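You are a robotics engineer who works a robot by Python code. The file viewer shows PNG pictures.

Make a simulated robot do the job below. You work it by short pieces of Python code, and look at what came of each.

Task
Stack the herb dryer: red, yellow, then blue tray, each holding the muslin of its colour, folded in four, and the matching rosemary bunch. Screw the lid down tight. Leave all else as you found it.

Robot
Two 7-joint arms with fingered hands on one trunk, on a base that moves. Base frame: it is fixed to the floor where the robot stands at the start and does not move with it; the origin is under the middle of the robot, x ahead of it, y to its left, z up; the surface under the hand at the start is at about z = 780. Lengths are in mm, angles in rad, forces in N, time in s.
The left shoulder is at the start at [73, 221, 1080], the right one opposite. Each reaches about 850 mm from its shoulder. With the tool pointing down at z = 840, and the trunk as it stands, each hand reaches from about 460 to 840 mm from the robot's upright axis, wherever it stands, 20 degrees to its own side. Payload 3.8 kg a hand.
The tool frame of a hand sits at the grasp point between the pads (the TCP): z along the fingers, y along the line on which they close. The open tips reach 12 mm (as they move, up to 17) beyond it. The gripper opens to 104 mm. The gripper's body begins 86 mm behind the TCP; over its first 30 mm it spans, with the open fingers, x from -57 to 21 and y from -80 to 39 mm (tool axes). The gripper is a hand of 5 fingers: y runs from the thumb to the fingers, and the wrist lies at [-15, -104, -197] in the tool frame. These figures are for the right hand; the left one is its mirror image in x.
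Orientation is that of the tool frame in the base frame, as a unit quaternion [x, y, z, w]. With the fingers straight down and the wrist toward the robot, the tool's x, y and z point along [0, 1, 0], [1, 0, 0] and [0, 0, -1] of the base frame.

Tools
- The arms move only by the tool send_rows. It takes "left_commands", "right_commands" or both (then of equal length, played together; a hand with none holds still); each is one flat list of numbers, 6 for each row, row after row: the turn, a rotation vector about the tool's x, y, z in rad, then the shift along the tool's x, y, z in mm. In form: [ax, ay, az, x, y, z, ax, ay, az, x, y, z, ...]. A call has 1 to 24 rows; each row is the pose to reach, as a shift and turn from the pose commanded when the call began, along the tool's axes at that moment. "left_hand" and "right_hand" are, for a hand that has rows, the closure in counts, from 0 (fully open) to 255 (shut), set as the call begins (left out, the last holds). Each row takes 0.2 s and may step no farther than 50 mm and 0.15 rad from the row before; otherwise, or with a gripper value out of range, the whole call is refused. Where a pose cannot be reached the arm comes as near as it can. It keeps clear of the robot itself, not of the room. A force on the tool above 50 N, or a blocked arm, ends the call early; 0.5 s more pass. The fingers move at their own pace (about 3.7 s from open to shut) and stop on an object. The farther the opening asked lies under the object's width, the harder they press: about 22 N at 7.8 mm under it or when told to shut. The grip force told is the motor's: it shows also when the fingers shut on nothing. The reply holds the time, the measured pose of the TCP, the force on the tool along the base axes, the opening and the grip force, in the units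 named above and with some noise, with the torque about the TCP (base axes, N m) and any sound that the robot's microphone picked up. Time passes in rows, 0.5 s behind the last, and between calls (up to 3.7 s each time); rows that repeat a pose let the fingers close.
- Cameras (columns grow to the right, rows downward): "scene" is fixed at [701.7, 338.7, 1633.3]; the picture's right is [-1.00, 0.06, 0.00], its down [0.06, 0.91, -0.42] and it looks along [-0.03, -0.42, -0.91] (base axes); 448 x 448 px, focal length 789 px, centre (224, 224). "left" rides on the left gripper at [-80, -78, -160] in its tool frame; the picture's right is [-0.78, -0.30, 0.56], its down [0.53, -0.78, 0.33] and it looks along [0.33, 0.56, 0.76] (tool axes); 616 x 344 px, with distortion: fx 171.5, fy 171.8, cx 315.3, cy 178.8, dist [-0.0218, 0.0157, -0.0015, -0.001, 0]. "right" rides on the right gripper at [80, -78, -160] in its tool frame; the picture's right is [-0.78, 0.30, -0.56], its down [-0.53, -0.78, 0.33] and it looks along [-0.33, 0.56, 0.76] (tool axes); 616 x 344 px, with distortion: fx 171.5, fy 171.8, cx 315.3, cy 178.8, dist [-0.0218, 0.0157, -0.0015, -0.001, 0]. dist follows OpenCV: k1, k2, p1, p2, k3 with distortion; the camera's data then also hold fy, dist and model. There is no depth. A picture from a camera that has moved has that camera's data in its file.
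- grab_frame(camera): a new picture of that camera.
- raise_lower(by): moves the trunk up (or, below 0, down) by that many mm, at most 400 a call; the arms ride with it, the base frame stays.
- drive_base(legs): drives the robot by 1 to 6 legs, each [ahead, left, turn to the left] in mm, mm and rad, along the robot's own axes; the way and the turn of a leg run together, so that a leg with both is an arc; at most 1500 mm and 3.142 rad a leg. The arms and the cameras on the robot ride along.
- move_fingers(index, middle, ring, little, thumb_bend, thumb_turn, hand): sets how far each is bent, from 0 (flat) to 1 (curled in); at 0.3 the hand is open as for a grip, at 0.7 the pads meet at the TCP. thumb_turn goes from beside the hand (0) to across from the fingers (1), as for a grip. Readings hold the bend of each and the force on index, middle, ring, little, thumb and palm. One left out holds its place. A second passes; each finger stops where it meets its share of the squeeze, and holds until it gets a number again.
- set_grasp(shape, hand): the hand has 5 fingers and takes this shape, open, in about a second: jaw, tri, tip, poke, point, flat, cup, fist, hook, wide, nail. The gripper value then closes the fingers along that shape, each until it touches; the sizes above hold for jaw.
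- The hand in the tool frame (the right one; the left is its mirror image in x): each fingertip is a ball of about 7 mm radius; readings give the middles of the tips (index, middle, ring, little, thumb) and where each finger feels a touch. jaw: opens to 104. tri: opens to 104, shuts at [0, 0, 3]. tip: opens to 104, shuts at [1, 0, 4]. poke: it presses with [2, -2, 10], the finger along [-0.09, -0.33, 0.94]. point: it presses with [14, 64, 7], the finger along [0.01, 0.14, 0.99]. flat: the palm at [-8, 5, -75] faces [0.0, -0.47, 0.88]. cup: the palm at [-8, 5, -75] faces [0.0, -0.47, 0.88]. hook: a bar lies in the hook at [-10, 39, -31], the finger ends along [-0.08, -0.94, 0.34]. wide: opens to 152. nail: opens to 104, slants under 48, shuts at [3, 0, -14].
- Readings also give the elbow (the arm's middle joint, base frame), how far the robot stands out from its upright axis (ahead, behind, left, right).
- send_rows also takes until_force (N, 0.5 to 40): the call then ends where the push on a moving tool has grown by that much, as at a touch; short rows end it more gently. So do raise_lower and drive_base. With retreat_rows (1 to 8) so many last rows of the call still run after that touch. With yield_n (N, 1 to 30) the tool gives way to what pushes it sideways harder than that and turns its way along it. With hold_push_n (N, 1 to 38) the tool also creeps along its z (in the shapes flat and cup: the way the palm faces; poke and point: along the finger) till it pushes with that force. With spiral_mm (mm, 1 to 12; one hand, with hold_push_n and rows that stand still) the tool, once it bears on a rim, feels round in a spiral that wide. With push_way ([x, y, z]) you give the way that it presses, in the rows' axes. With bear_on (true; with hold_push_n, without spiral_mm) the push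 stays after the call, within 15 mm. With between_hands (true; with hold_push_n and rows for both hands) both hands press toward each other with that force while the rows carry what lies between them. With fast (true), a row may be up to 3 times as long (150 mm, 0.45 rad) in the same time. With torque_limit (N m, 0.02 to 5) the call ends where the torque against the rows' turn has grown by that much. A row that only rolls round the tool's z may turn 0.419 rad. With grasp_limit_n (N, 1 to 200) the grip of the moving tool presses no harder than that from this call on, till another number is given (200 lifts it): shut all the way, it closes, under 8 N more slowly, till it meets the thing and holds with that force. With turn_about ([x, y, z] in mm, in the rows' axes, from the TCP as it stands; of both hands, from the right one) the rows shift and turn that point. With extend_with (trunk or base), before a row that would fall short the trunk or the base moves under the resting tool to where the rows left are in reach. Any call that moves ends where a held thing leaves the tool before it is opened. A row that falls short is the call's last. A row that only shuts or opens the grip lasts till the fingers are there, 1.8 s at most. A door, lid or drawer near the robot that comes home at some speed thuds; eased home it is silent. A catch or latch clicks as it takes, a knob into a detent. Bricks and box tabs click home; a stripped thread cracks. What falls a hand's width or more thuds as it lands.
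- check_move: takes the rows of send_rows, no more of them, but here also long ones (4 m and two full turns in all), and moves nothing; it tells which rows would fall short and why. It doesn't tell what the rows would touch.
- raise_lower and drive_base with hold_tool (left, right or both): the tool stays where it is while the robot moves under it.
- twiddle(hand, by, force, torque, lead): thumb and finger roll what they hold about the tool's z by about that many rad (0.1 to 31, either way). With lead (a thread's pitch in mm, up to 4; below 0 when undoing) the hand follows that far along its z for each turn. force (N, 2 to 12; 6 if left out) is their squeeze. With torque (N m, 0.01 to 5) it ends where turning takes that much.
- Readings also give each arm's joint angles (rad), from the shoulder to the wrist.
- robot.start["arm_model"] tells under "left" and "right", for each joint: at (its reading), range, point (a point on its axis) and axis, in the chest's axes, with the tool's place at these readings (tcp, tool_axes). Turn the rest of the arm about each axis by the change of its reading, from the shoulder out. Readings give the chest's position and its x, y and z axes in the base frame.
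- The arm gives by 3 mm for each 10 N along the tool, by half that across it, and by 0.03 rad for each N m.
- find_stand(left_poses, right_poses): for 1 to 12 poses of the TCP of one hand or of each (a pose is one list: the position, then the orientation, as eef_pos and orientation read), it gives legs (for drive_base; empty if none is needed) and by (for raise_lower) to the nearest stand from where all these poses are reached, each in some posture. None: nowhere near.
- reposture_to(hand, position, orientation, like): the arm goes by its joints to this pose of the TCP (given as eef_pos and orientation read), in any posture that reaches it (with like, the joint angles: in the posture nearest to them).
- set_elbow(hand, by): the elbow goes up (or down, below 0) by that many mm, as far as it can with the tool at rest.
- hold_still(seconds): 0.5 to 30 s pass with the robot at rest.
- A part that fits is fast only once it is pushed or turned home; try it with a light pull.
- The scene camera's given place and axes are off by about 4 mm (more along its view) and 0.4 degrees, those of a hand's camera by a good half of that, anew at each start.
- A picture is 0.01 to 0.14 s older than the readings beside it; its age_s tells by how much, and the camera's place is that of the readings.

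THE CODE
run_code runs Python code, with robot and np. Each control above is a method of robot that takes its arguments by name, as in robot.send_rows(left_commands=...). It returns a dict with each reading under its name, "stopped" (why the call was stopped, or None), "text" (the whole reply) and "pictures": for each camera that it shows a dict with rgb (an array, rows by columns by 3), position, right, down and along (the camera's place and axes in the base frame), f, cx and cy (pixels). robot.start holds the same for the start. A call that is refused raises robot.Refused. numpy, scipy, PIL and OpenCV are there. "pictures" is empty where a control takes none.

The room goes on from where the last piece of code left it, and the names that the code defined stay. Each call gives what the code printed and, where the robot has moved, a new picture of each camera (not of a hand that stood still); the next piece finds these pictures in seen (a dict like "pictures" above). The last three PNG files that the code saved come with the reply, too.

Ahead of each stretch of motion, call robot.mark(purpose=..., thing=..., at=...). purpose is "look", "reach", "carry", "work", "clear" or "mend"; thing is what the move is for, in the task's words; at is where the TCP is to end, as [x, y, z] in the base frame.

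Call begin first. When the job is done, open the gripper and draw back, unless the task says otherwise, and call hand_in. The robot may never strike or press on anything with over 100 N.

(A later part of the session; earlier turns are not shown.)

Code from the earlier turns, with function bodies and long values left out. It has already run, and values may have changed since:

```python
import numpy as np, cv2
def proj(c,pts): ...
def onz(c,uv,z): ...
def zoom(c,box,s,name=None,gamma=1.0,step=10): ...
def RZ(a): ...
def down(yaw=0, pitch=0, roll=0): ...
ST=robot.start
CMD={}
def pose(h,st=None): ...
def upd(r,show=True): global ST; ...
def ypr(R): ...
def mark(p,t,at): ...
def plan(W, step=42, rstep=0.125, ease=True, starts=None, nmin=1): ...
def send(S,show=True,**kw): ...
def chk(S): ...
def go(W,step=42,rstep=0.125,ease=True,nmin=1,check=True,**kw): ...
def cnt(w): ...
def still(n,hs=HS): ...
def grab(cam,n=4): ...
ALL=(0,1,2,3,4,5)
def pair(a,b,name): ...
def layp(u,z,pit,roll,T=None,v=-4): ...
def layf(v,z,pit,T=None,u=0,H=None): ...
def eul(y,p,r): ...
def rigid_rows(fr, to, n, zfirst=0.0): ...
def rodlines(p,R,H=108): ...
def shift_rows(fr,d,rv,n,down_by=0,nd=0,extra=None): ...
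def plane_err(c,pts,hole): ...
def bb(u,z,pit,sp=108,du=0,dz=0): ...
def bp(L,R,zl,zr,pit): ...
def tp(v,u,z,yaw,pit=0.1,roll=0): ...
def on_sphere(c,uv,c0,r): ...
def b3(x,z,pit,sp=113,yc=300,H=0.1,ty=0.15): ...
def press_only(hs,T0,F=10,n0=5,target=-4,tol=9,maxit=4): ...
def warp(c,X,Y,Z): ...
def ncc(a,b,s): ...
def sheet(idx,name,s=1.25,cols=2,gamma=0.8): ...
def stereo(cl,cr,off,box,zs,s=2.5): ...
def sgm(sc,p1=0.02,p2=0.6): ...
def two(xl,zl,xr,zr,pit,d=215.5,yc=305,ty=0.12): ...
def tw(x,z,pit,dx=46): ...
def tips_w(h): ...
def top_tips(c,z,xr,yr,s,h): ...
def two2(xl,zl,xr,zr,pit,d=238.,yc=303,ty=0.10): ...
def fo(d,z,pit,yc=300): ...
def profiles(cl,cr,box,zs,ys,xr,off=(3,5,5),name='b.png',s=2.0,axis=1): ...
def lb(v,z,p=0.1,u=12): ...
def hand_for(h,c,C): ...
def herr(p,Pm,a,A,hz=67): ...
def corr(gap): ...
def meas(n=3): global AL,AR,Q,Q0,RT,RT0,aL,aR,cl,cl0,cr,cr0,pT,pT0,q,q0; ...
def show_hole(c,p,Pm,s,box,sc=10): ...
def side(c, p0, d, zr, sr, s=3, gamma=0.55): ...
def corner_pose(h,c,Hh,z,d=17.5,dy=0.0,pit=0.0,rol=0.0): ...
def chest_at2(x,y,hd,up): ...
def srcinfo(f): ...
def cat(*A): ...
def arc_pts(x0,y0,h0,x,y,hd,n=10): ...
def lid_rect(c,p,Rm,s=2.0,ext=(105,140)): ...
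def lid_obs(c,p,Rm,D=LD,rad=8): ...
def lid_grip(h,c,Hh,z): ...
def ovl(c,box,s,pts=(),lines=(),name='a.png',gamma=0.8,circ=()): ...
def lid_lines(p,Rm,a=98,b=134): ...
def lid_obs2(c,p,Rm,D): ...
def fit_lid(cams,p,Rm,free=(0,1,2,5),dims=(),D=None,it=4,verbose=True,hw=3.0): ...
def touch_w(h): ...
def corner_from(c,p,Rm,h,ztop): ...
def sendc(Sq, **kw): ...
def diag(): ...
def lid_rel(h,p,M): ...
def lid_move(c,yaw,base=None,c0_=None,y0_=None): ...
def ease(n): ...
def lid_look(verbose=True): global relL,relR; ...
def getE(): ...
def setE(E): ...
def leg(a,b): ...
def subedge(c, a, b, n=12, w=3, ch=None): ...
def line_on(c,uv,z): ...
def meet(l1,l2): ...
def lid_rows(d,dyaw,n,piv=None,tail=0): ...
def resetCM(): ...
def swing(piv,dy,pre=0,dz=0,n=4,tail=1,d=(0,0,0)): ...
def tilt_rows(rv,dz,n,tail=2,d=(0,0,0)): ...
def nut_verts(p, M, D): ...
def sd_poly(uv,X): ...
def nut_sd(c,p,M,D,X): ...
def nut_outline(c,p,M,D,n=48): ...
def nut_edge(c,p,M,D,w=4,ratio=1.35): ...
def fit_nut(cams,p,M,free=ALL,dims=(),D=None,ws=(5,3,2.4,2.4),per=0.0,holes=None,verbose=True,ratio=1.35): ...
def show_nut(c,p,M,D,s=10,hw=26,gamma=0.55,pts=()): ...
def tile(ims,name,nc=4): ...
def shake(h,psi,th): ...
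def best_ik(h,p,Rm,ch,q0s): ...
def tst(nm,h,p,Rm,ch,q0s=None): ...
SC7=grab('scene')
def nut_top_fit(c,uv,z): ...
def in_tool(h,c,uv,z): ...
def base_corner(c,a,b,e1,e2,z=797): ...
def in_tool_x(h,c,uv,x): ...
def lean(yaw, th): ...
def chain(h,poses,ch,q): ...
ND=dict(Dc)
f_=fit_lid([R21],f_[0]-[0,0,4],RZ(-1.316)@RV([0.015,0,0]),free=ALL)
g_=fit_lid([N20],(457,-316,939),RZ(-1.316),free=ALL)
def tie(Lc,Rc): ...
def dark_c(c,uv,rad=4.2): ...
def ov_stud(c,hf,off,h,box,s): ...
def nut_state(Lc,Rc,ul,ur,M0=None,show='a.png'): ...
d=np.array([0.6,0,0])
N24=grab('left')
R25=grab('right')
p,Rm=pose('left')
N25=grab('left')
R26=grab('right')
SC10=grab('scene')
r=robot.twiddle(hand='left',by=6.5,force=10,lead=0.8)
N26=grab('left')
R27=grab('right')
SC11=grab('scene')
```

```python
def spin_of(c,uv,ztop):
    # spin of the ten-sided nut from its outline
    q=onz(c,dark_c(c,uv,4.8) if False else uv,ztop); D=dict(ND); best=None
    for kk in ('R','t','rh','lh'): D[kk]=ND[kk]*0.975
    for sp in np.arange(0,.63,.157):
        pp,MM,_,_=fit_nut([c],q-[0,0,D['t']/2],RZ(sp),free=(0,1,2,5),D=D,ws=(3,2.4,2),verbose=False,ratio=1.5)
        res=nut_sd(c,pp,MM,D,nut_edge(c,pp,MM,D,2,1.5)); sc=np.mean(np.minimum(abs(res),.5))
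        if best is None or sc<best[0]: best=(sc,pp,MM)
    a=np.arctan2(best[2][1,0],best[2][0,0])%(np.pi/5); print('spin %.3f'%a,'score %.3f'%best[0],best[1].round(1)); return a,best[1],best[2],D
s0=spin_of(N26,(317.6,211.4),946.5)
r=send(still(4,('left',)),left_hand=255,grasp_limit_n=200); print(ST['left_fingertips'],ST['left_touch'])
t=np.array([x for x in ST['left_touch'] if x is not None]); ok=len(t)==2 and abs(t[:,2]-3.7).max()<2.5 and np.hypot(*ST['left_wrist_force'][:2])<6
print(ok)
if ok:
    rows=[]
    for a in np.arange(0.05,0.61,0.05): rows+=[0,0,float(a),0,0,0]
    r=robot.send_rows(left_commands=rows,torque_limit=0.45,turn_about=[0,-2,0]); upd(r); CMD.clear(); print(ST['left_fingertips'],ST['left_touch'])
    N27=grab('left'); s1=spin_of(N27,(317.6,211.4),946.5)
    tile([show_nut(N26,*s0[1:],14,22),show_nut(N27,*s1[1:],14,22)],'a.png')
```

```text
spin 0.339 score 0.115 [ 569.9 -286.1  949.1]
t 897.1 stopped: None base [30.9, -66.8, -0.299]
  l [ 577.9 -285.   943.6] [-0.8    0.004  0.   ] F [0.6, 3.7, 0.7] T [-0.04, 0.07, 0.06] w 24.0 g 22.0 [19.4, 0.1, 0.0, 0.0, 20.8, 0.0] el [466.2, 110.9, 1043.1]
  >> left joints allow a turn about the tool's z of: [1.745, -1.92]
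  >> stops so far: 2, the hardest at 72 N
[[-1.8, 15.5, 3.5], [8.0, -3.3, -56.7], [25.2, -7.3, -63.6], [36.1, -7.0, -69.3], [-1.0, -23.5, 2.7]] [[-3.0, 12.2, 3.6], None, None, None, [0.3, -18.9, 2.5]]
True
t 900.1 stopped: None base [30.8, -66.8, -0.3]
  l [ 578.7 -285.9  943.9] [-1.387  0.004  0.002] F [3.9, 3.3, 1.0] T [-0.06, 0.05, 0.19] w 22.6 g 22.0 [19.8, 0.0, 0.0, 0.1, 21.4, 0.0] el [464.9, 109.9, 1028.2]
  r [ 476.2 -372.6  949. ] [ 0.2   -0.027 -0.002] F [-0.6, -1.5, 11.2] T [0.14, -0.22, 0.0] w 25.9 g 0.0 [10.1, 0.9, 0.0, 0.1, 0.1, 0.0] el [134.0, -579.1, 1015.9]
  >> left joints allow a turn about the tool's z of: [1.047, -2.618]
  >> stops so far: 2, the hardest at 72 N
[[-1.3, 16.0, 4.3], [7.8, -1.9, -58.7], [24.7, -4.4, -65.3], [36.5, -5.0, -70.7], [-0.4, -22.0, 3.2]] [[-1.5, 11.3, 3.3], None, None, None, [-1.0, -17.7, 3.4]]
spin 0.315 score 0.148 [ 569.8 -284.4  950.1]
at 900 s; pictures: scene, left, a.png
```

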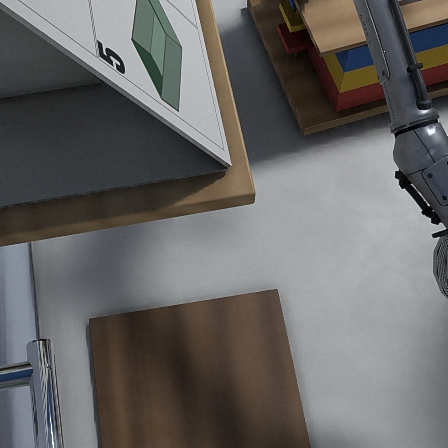

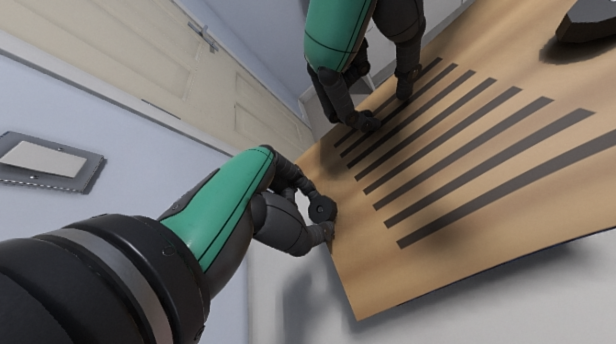

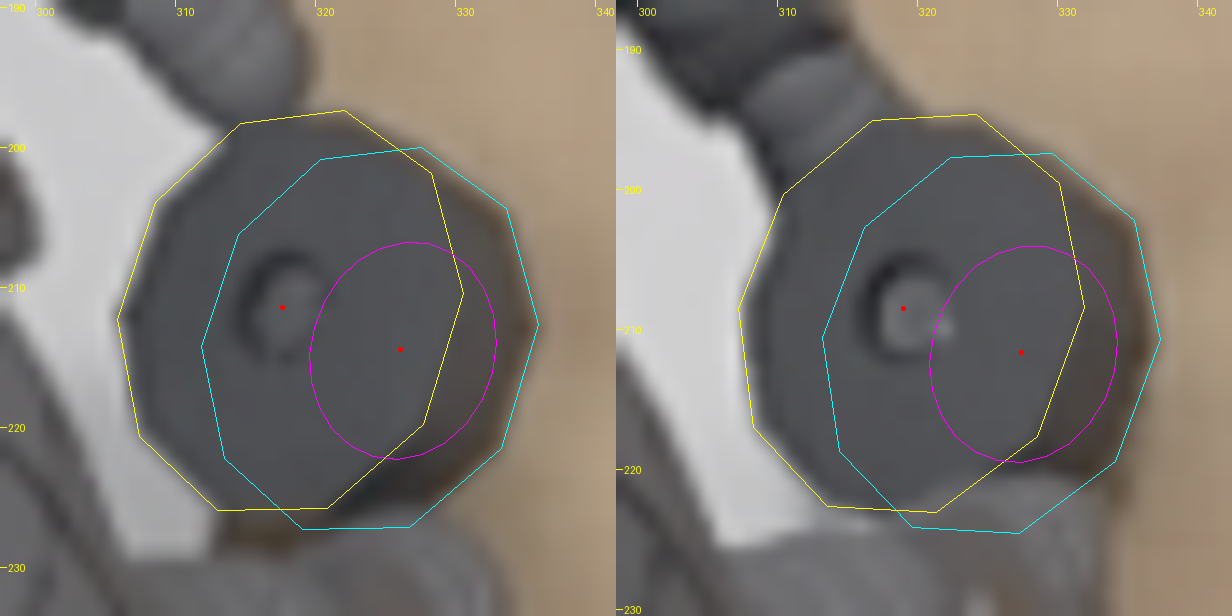

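```python
R28=grab('right')
rows=[]
for a in list(np.arange(0.05,0.31,0.05))+[0.3,0.3]: rows+=[0,0,float(a),0,0,0]
r=robot.send_rows(left_commands=rows,torque_limit=0.3,turn_about=[-1,-2,0]); upd(r); CMD.clear(); print(ST['left_fingertips'],ST['left_touch'])
N28=grab('left'); R29=grab('right'); s2=spin_of(N28,(319,208.5),946.5)
tile([show_nut(N27,*s1[1:],14,22),show_nut(N28,*s2[1:],14,22)],'a.png')
tile([zoom(c,(278,90,326,132),10,None,0.6,10) for c in (R27,R28,R29)],'b.png')
```

```text
t 902.3 stopped: None base [30.9, -66.8, -0.299]
  l [ 577.  -286.9  944.6] [-1.689  0.008 -0.002] F [2.7, 1.8, 2.6] T [-0.03, 0.02, 0.45] w 22.9 g 21.9 [24.4, 0.1, 0.1, 0.0, 24.8, 0.0] el [464.0, 91.9, 1029.0]
  r [ 476.1 -372.6  948.9] [ 0.2   -0.026 -0.   ] F [-0.5, -0.6, 10.9] T [0.1, -0.26, -0.01] w 26.0 g 0.0 [9.7, 1.2, 0.0, 0.0, 0.1, 0.0] el [134.0, -579.0, 1017.0]
  >> left joints allow a turn about the tool's z of: [0.873, -2.793]
  >> stops so far: 2, the hardest at 72 N
[[0.0, 15.3, 3.7], [7.8, -1.9, -58.7], [24.7, -4.4, -65.3], [36.5, -5.0, -70.7], [-4.1, -21.9, 2.6]] [[-1.3, 13.1, 3.7], None, None, None, [-3.0, -18.1, 3.9]]
spin 0.330 score 0.172 [ 570.4 -283.3  950.9]
at 902 s; pictures: scene, left, a.png, b.png
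```

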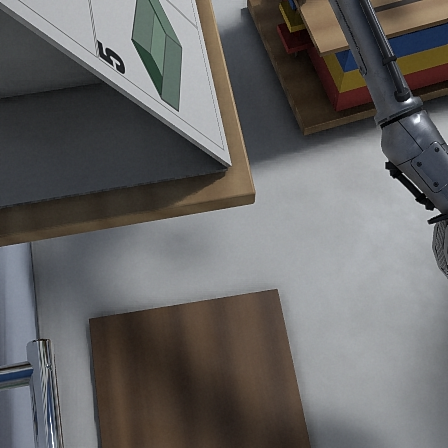

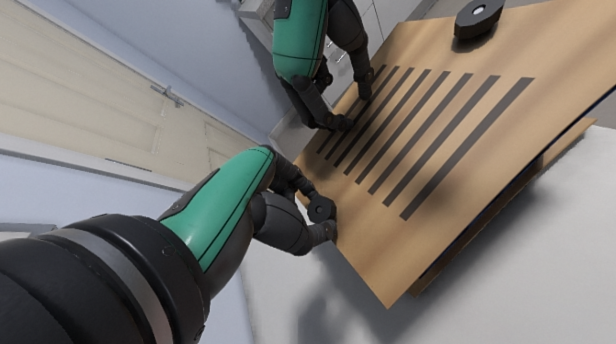

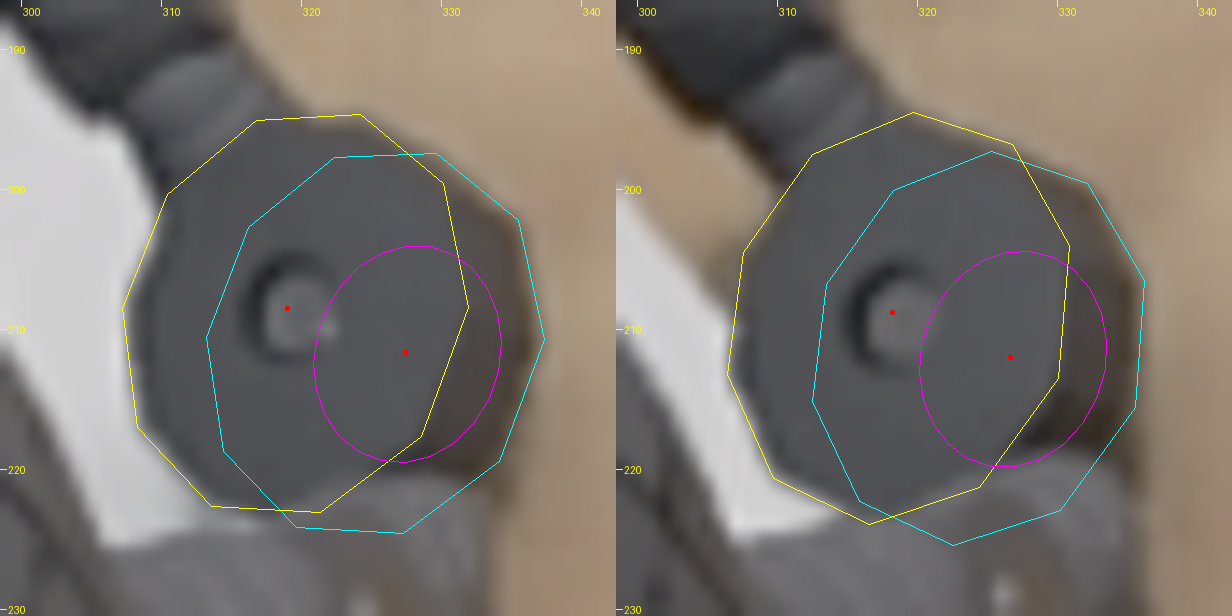

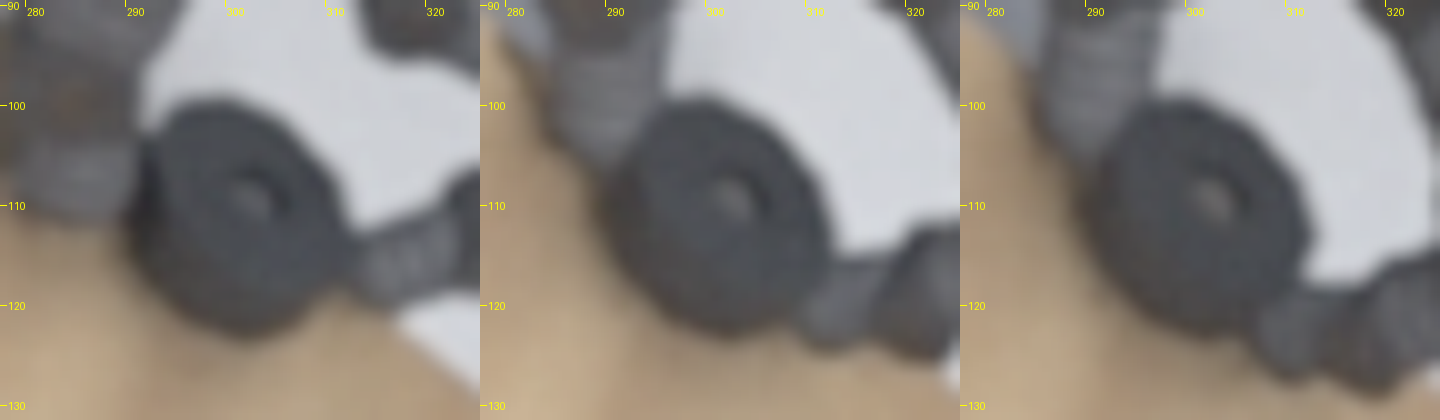

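```python
p,Rm=pose('left'); pr,Rr=pose('right'); RN=down(-1.2); nn=np.array([345,-345,948.5])
hov=nn+RN[:,1]*2+[0,0,24]
Wt={'left':[(p+[0,0,26],Rm),(np.array([540,-290,985.]),down(-1.6)),(np.array([440,-320,992.]),down(-1.38)),(hov+[12,3,12],down(-1.22)),(hov,RN)],
    'right':[(pr+[0,-4,30],Rr),(np.array([462,-470,1005.]),down(-0.05)),(np.array([420,-590,1015.]),down(-0.35)),(np.array([385,-650,1015.]),down(-0.5)),(np.array([378,-660,1015.]),down(-0.52))]}
St=plan(Wt,step=34); print(len(St['left']))
for a,b in zip(St['left'],St['right']): print(a[0].round(),b[0].round())
ok=chk(St)
if ok:
    mark('clear','second lid nut',[577,-287,970])
    r=send(still(3,('left',)),left_hand=cnt(54)); print(ST['left_finger forces'])
    N29=grab('left'); s3=spin_of(N29,(318.5,209),946.5)
    mark('reach','lid nut',[345.7,-347,946])
    r=send(St)
    N30=grab('left'); zoom(N30,(290,170,380,260),9,'a.png',0.6)
```

```text
12
[ 577. -287.  961.] [ 476. -374.  967.]
[ 573. -287.  977.] [ 474. -392.  990.]
[ 561. -288.  981.] [ 470. -424.  998.]
[ 547. -289.  984.] [ 465. -456. 1003.]
[ 529. -292.  987.] [ 458. -488. 1007.]
[ 507. -298.  989.] [ 448. -519. 1011.]
[ 480. -307.  991.] [ 437. -550. 1013.]
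[ 450. -317.  992.] [ 424. -581. 1015.]
[ 418. -326.  992.] [ 411. -608. 1015.]
[ 387. -336.  989.] [ 398. -629. 1015.]
[ 355. -344.  983.] [ 384. -652. 1015.]
[ 346. -347.  972.] [ 378. -660. 1015.]
check: every row is in reach
t 904.3 stopped: None base [30.9, -66.8, -0.299]
  l [ 575.7 -287.3  943.9] [-1.703  0.008 -0.003] F [0.4, 0.9, 0.7] T [-0.05, 0.03, -0.03] w 53.8 g 0.1 [0.1, 0.0, 0.0, 0.0, 0.0, 0.0] el [464.1, 91.2, 1028.9]
  >> left joints allow a turn about the tool's z of: [0.873, -2.793]
  >> stops so far: 2, the hardest at 72 N
[0.1, 0.0, 0.0, 0.0, 0.0, 0.0]
spin 0.289 score 0.154 [ 570.1 -282.5  951.8]
t 907.7 stopped: None base [30.9, -66.8, -0.299]
  l [ 346.3 -346.7  970.9] [-1.199 -0.001  0.004] F [0.5, 1.1, 0.6] T [-0.1, 0.06, -0.07] w 53.8 g 0.0 [0.1, 0.0, 0.1, 0.0, 0.0, 0.0] el [456.0, 41.1, 1073.2]
  r [ 377.8 -659.4 1012.3] [-0.516 -0.008 -0.014] F [-0.5, -0.1, 0.3] T [0.01, -0.04, 0.01] w 25.7 g 0.0 [0.0, 0.0, 0.0, 0.0, 0.0, 0.1] el [-13.9, -591.1, 1070.0]
  >> left joints allow a turn about the tool's z of: [2.443, -1.745]
  >> right joints allow a turn about the tool's z of: [0.873, -1.571]
  >> stops so far: 2, the hardest at 72 N
at 908 s; pictures: scene, right, left, a.png
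```

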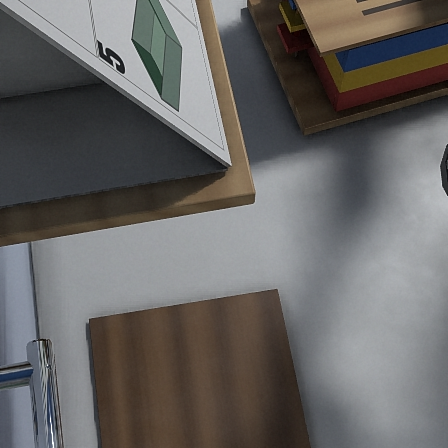

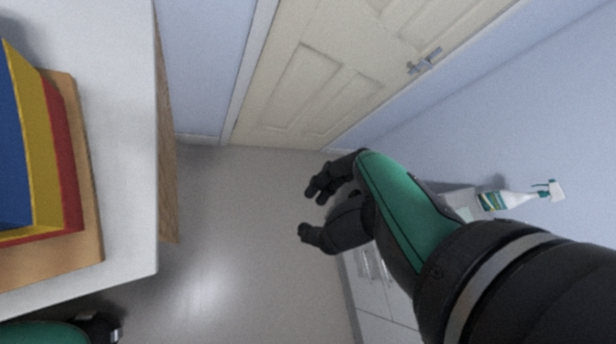

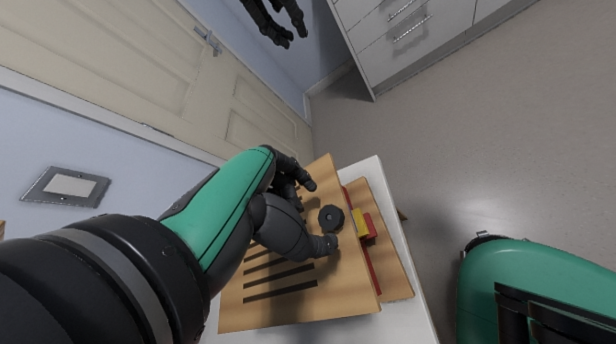

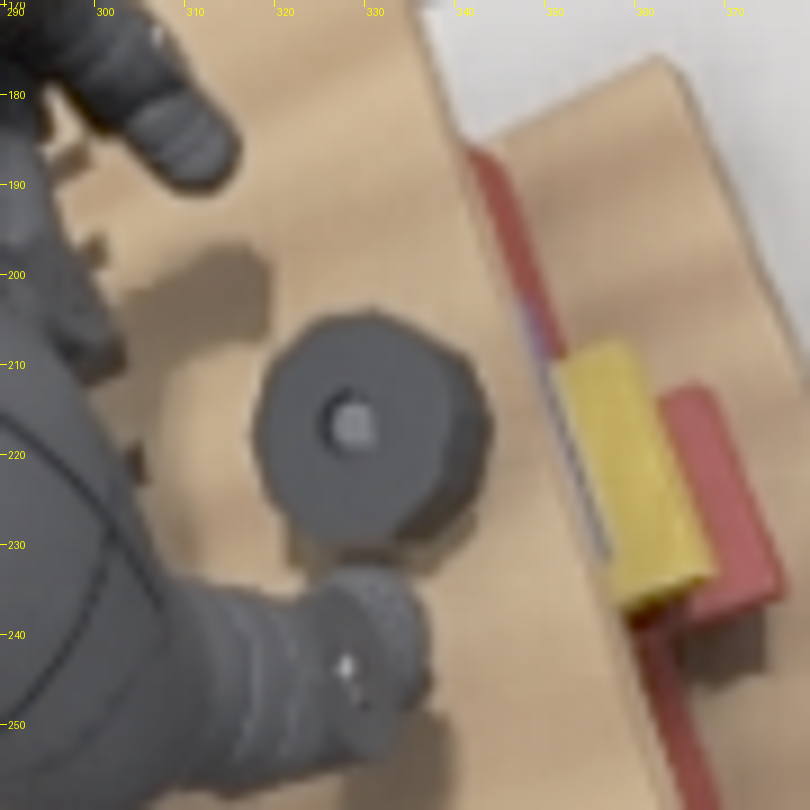

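```python
s4=spin_of(N30,(328.2,216.4),948)
q=onz(N30,(328.2,216.4),947.5); print(q.round(1))
p,Rm=pose('left'); g=q-Rm@np.array([-0.7,-2.2,-2.3]); print(g.round(1))
r=go({'left':[(g+[0,0,11],Rm),(g,Rm)]},step=7)
N31=grab('left'); s5=spin_of(N31,(317.6,211),947.5); print(in_tool('left',N31,proj(N31,(s5[1]+[0,0,s5[3]['t']/2])[None])[0],-2.3).round(1))
tile([show_nut(N30,*s4[1:],14,22),show_nut(N31,*s5[1:],14,22)],'a.png')
```

```text
spin 0.015 score 0.145 [ 340.8 -342.6  951.7]
[ 346.5 -345.2  947.5]
[ 347.9 -347.   945.2]
check: every row is in reach
t 909.0 stopped: None base [30.9, -66.8, -0.299]
  l [ 347.8 -346.6  944.9] [-1.199 -0.001  0.004] F [0.6, 0.8, 0.7] T [-0.03, 0.09, -0.07] w 53.8 g 0.0 [0.0, 0.0, 0.1, 0.0, 0.1, 0.0] el [457.0, 44.1, 1059.0]
  >> left joints allow a turn about the tool's z of: [2.443, -1.745]
  >> stops so far: 2, the hardest at 72 N
spin 0.032 score 0.140 [ 341.6 -343.3  949.8]
[-0.2 -1.3 -2.3]
at 909 s; pictures: scene, left, a.png
```

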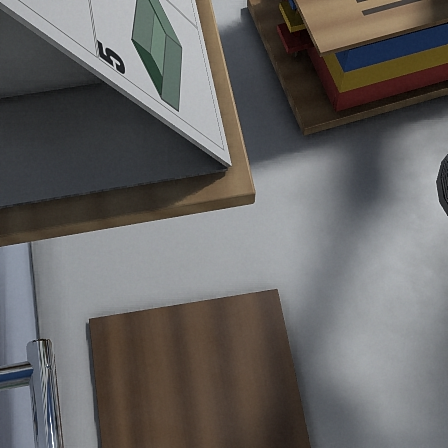

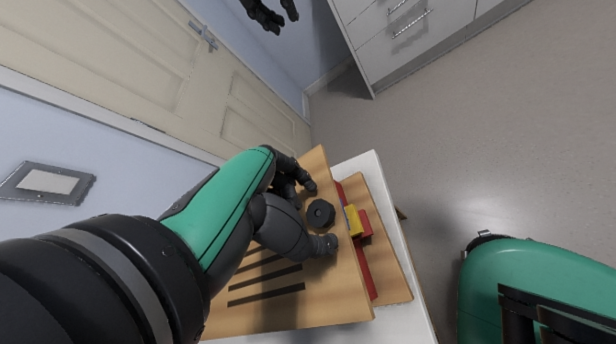

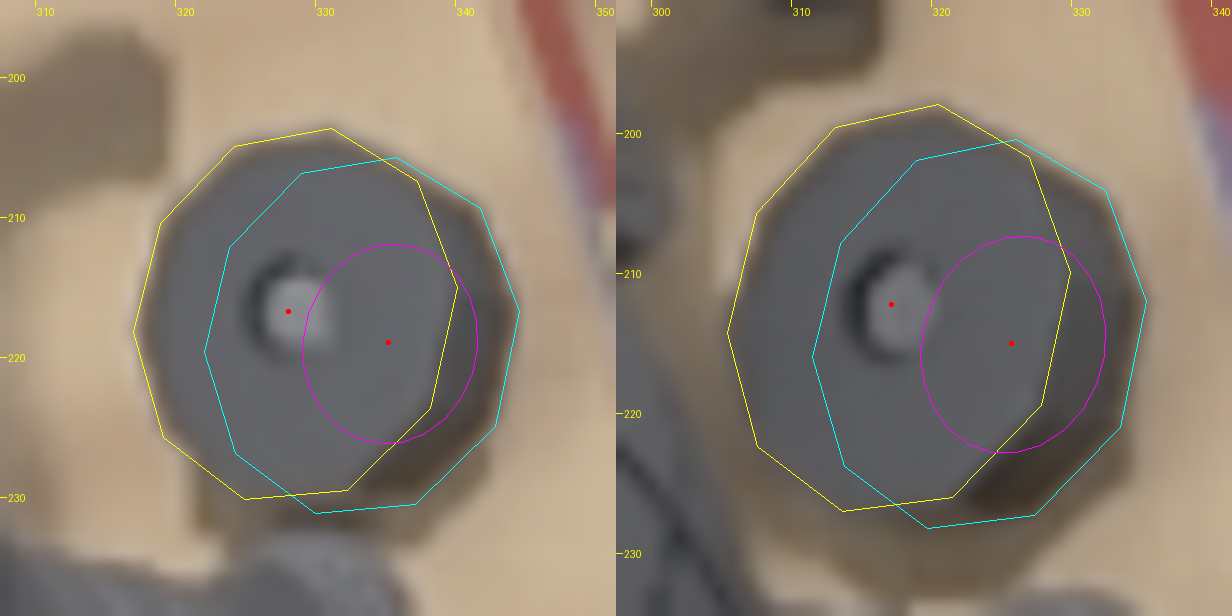

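```python
mark('work','lid nut',[347.8,-346.6,945])
r=send(still(4,('left',)),left_hand=255,grasp_limit_n=200); print(ST['left_fingertips'],ST['left_touch'])
if ST['left_finger_force']<18: r=send(still(2,('left',))); print(ST['left_fingertips'],ST['left_touch'])
t=np.array([x for x in ST['left_touch'] if x is not None]); ok=len(t)==2 and abs(t[:,2]-3.7).max()<2.5 and np.hypot(*ST['left_wrist_force'][:2])<6
print(ok)
if ok:
    cen=t.mean(0); rows=[]
    for a in list(np.arange(0.055,0.34,0.055))+[0.33,0.33]: rows+=[0,0,float(a),0,0,0]
    r=robot.send_rows(left_commands=rows,torque_limit=0.45,turn_about=[float(cen[0]),float(cen[1]),0]); upd(r); CMD.clear(); print(ST['left_fingertips'],ST['left_touch'])
    N32=grab('left'); s6=spin_of(N32,(317.6,211),947.5)
    tile([show_nut(N31,*s5[1:],14,22),show_nut(N32,*s6[1:],14,22)],'a.png')
```

```text
t 911.7 stopped: None base [30.9, -66.8, -0.299]
  l [ 345.2 -347.1  944.5] [-1.203 -0.004  0.003] F [-3.3, -0.9, 0.7] T [0.01, 0.09, -0.12] w 22.8 g 22.2 [20.6, 0.1, 0.1, 0.0, 18.1, 0.0] el [457.0, 44.1, 1059.0]
  >> left joints allow a turn about the tool's z of: [2.443, -1.745]
  >> stops so far: 2, the hardest at 72 N
[[-1.1, 15.1, 2.9], [9.0, -2.9, -58.1], [25.3, -6.1, -65.4], [37.7, -5.9, -70.6], [-0.6, -23.5, 2.9]] [[0.0, 10.9, 3.0], None, None, None, [2.7, -18.9, 2.0]]
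True
t 913.8 stopped: None base [30.9, -66.8, -0.299]
  l [ 342.2 -347.6  946.2] [-1.535 -0.002  0.004] F [-4.3, -1.1, 1.6] T [-0.01, 0.09, -0.03] w 8.2 g 0.1 [1.0, 0.0, 0.0, 0.0, 3.9, 0.0] el [459.1, 53.0, 1045.1]
  r [ 376.8 -659.7 1012.4] [-0.519 -0.007 -0.012] F [0.1, -0.1, 0.1] T [0.0, 0.02, 0.0] w 25.7 g 0.0 [0.1, 0.0, 0.0, 0.1, 0.1, 0.0] el [-13.9, -591.1, 1070.0]
  >> left joints allow a turn about the tool's z of: [2.094, -2.094]
  >> stops so far: 2, the hardest at 72 N
[[-2.1, 6.4, 2.8], [8.8, -4.0, -48.6], [24.9, -7.1, -57.1], [35.6, -7.4, -62.5], [-2.6, -10.4, 2.0]] [[3.7, 2.6, 3.3], None, None, None, [2.9, -10.3, 1.6]]
spin 0.532 score 0.330 [ 343.3 -348.5  937.5]
at 914 s; pictures: scene, left, a.png
```

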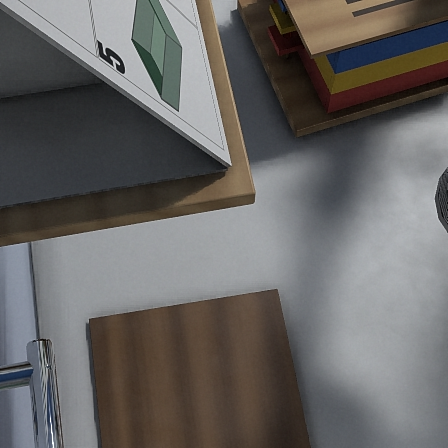

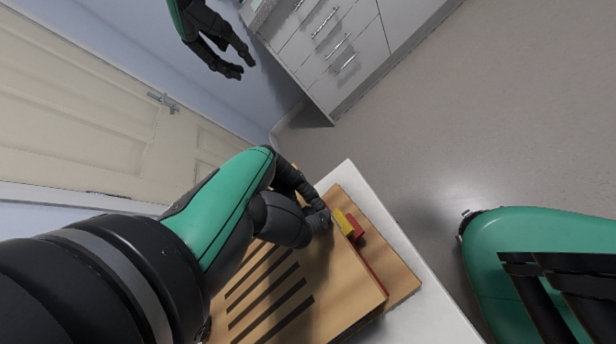

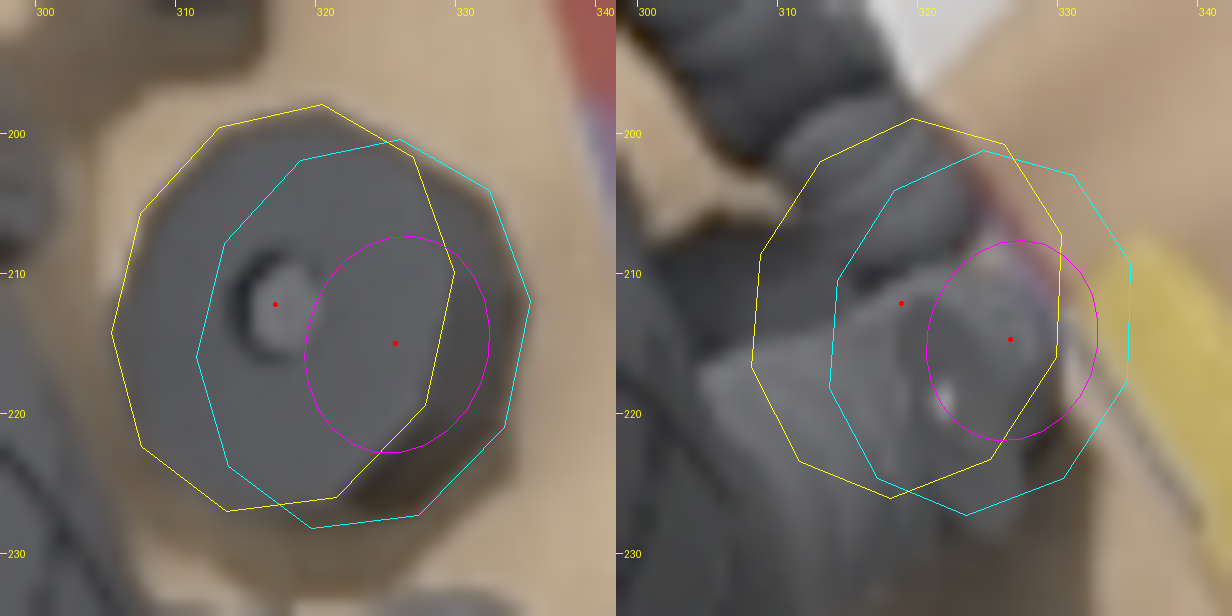

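```python
mark('mend','lid nut',[357,-343,945])
p,Rm=pose('left')
r=send({'left':[(p+[0,0,z],Rm) for z in (0,0,0,0,0,0)]},left_hand=cnt(54))
print(ST['left_finger forces'],ST['left_fingertips'])
N33=grab('left'); SC12=grab('scene')
zoom(N33,(275,170,365,250),10,'a.png',0.6); tile([zoom(SC7,(235,0,448,150),4,None,0.7),zoom(SC12,(235,0,448,150),4,None,0.7)],'b.png',2)
```

```text
t 916.2 stopped: None base [30.9, -66.8, -0.299]
  l [ 343.  -347.8  946.2] [-1.535 -0.002  0.002] F [0.4, 1.0, 0.7] T [-0.08, 0.03, -0.04] w 55.8 g 0.2 [0.1, 0.0, 0.0, 0.1, 0.0, 0.0] el [459.1, 53.0, 1045.1]
  >> left joints allow a turn about the tool's z of: [2.094, -2.094]
  >> stops so far: 2, the hardest at 72 N
[0.1, 0.0, 0.0, 0.1, 0.0, 0.0] [[0.1, 33.8, 4.8], [8.8, -3.0, -46.9], [25.1, -6.9, -55.2], [36.1, -7.9, -61.9], [0.3, -34.5, 3.2]]
at 916 s; pictures: scene, left, a.png, b.png
```

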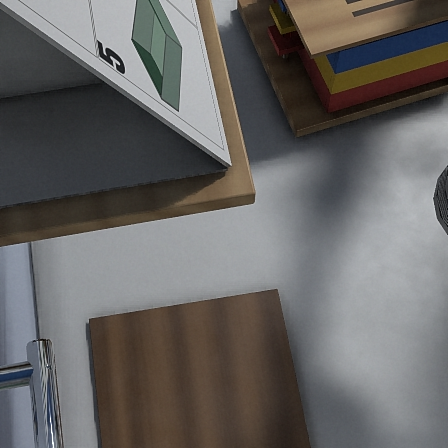

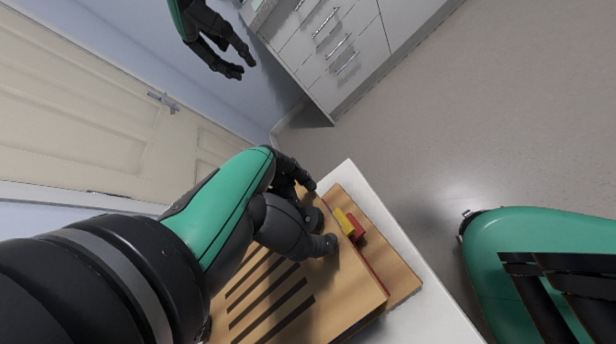

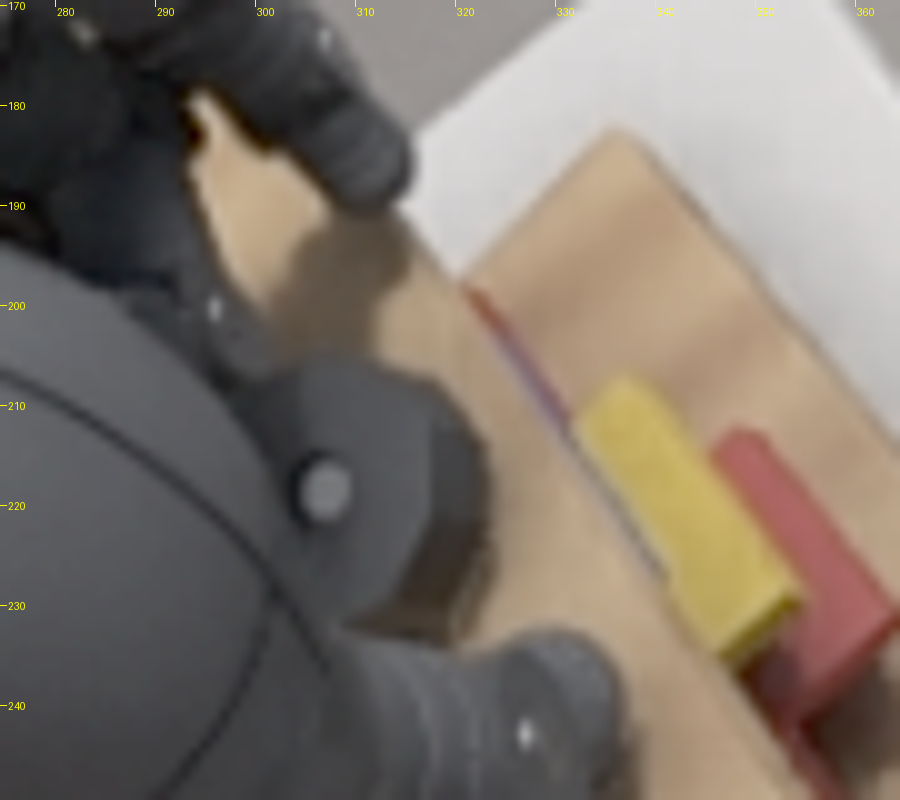

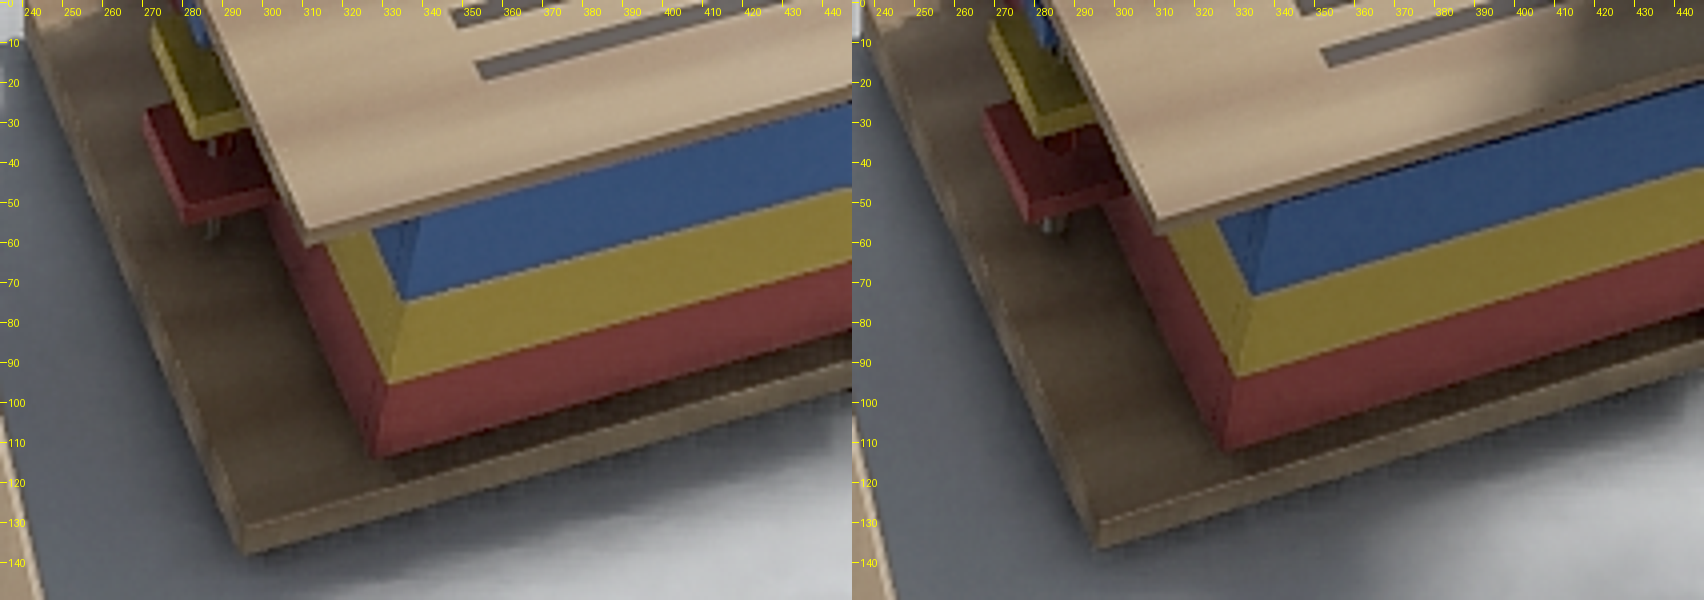

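```python
q=onz(N33,(306.3,218.5),947.5); print(q.round(1))
p,Rm=pose('left'); g=q-Rm@np.array([-0.5,-2.5,-2.8]); print(g.round(1))
r=go({'left':[(g,Rm)]},step=6)
N34=grab('left'); s7=spin_of(N34,(317.6,211),947.5); uv=proj(N34,(s7[1]+[0,0,s7[3]['t']/2])[None])[0]; print(uv,in_tool('left',N34,uv,-2.8).round(1))
yw=ypr(pose('left')[1])[0]; print('pinch axis from a corner',(yw-s7[0])%(np.pi/5))
l0=line_on(N34,subedge(N34,(345,262),(382,297),12,3),931); print('lid end edge',np.arctan2(l0[1][1],l0[1][0]))
tile([show_nut(N31,*s5[1:],14,22),show_nut(N34,*s7[1:],14,22)],'a.png')
```

```text
[ 359.6 -347.2  947.5]
[ 360.2 -349.6  944.7]
check: every row is in reach
t 917.3 stopped: None base [30.9, -66.8, -0.299]
  l [ 362.8 -348.6  944. ] [-1.535 -0.002  0.002] F [0.7, 0.8, 0.5] T [-0.07, 0.08, -0.07] w 55.7 g 0.1 [0.0, 0.1, 0.1, 0.1, 0.0, 0.0] el [460.0, 58.0, 1041.1]
  >> left joints allow a turn about the tool's z of: [2.094, -2.094]
  >> stops so far: 2, the hardest at 72 N
spin 0.004 score 0.103 [ 354.5 -343.4  951. ]
[319.23935582 210.55340282] [-3.1 -0.6 -2.8]
pinch axis from a corner 0.34608692831410837
lid end edge -0.9692444102466302
at 917 s; pictures: scene, left, a.png
```

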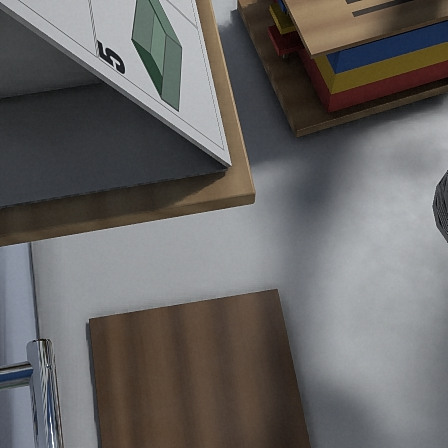

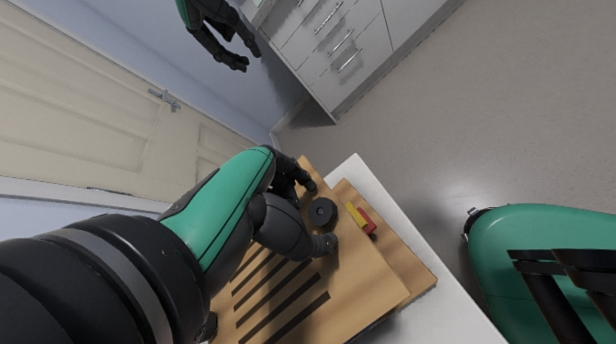

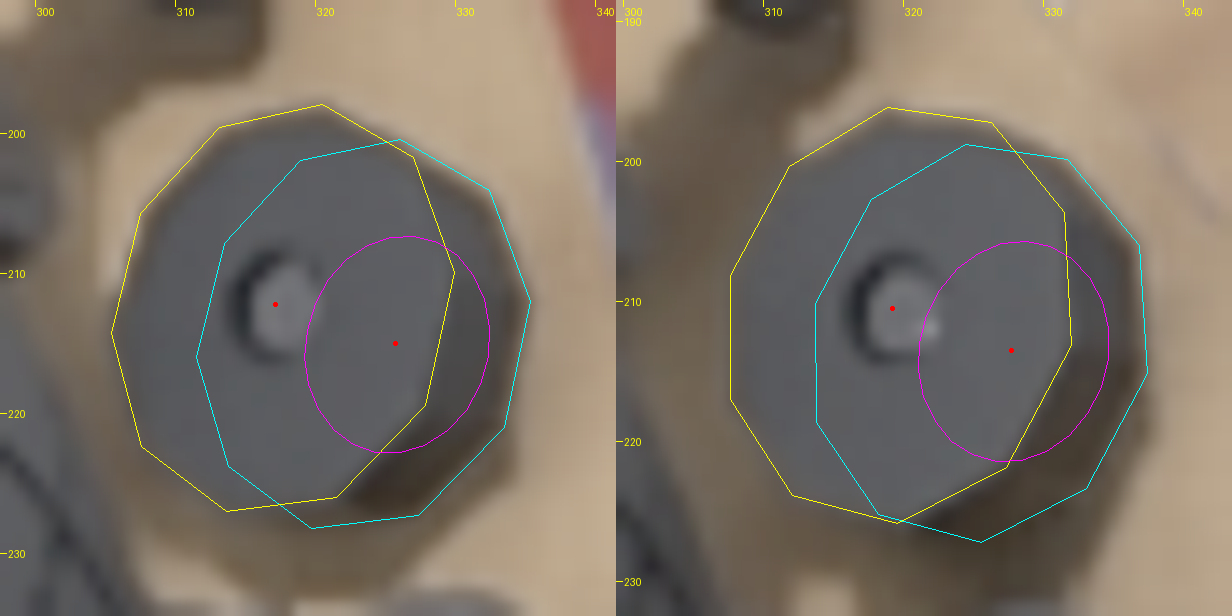

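```python
mark('work','lid nut',[360,-350.5,944])
p,Rm=pose('left'); g=p+Rm@np.array([-3.0,1.8,0])
r=send({'left':[(g,Rm)]*8},left_hand=255,grasp_limit_n=200); print(ST['left_fingertips'],ST['left_touch'])
N35=grab('left'); s8=spin_of(N35,(317.6,211),947.5)
tile([show_nut(N35,*s8[1:],14,22)],'a.png')
```

```text
t 920.0 stopped: None base [30.9, -66.8, -0.299]
  l [ 360.1 -350.6  943.5] [-1.533 -0.004  0.002] F [-0.5, 0.0, -1.2] T [-0.1, 0.03, -0.08] w 16.2 g 21.9 [22.5, 0.0, 0.0, 0.1, 21.5, 0.1] el [459.0, 55.1, 1042.0]
  >> left joints allow a turn about the tool's z of: [2.094, -2.094]
  >> stops so far: 2, the hardest at 72 N
[[-0.7, 12.6, 3.7], [8.1, -3.3, -58.7], [25.3, -5.9, -64.1], [37.1, -6.0, -70.2], [1.0, -25.9, 4.0]] [[-1.2, 7.8, 4.1], None, None, None, [-0.1, -20.6, 2.6]]
spin 0.042 score 0.153 [ 355.  -344.1  948.8]
at 920 s; pictures: scene, left, a.png
```

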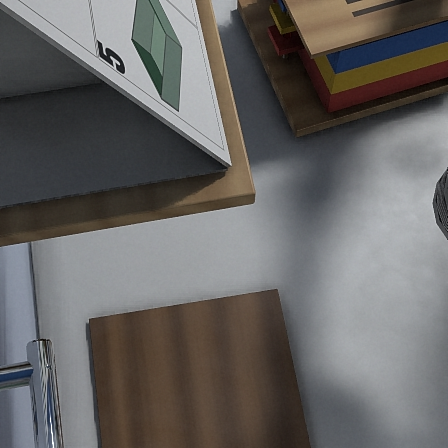

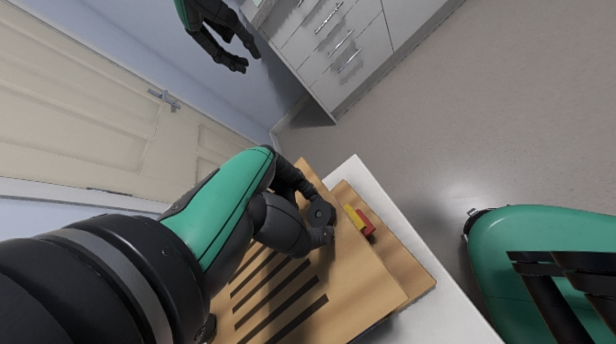

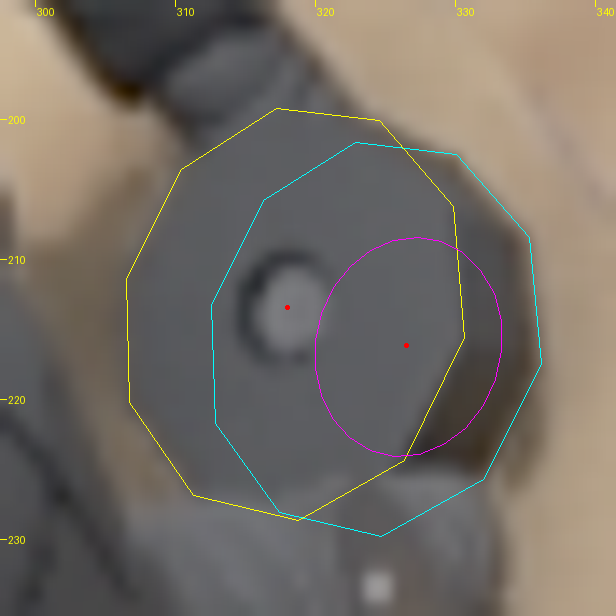

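```python
rows=[]
for a in list(np.arange(0.04,0.25,0.04))+[0.24,0.24]: rows+=[0,0,float(a),0,0,0]
r=robot.send_rows(left_commands=rows,torque_limit=0.42,turn_about=[-0.65,-6.0,0]); upd(r); CMD.clear(); print(ST['left_fingertips'],ST['left_touch'])
N36=grab('left'); s9=spin_of(N36,(318,213.4),947.5)
tile([show_nut(N35,*s8[1:],14,22),show_nut(N36,*s9[1:],14,22)],'a.png')
```

```text
t 921.7 stopped: None base [31.0, -66.8, -0.299]
  l [ 360.3 -350.7  943.8] [-1.767 -0.     0.004] F [3.5, 1.0, 0.8] T [-0.09, -0.02, 0.15] w 16.2 g 21.6 [22.4, 0.1, 0.1, 0.0, 22.5, 0.0] el [458.2, 53.2, 1031.8]
  r [ 378.4 -659.8 1011.5] [-0.519 -0.008 -0.014] F [-0.5, -0.3, 0.1] T [0.04, -0.07, 0.03] w 25.7 g 0.1 [0.1, 0.0, 0.1, 0.0, 0.0, 0.1] el [-13.9, -591.1, 1070.0]
  >> left joints allow a turn about the tool's z of: [1.745, -2.443]
  >> stops so far: 2, the hardest at 72 N
[[-0.6, 12.2, 5.5], [8.0, -2.1, -58.5], [25.0, -3.3, -65.6], [37.1, -6.0, -70.2], [-3.8, -25.1, 2.9]] [[-1.0, 9.0, 4.4], None, None, None, [-4.2, -20.8, 3.1]]
spin 0.574 score 0.251 [ 354.2 -341.   952.7]
at 922 s; pictures: scene, left, a.png
```

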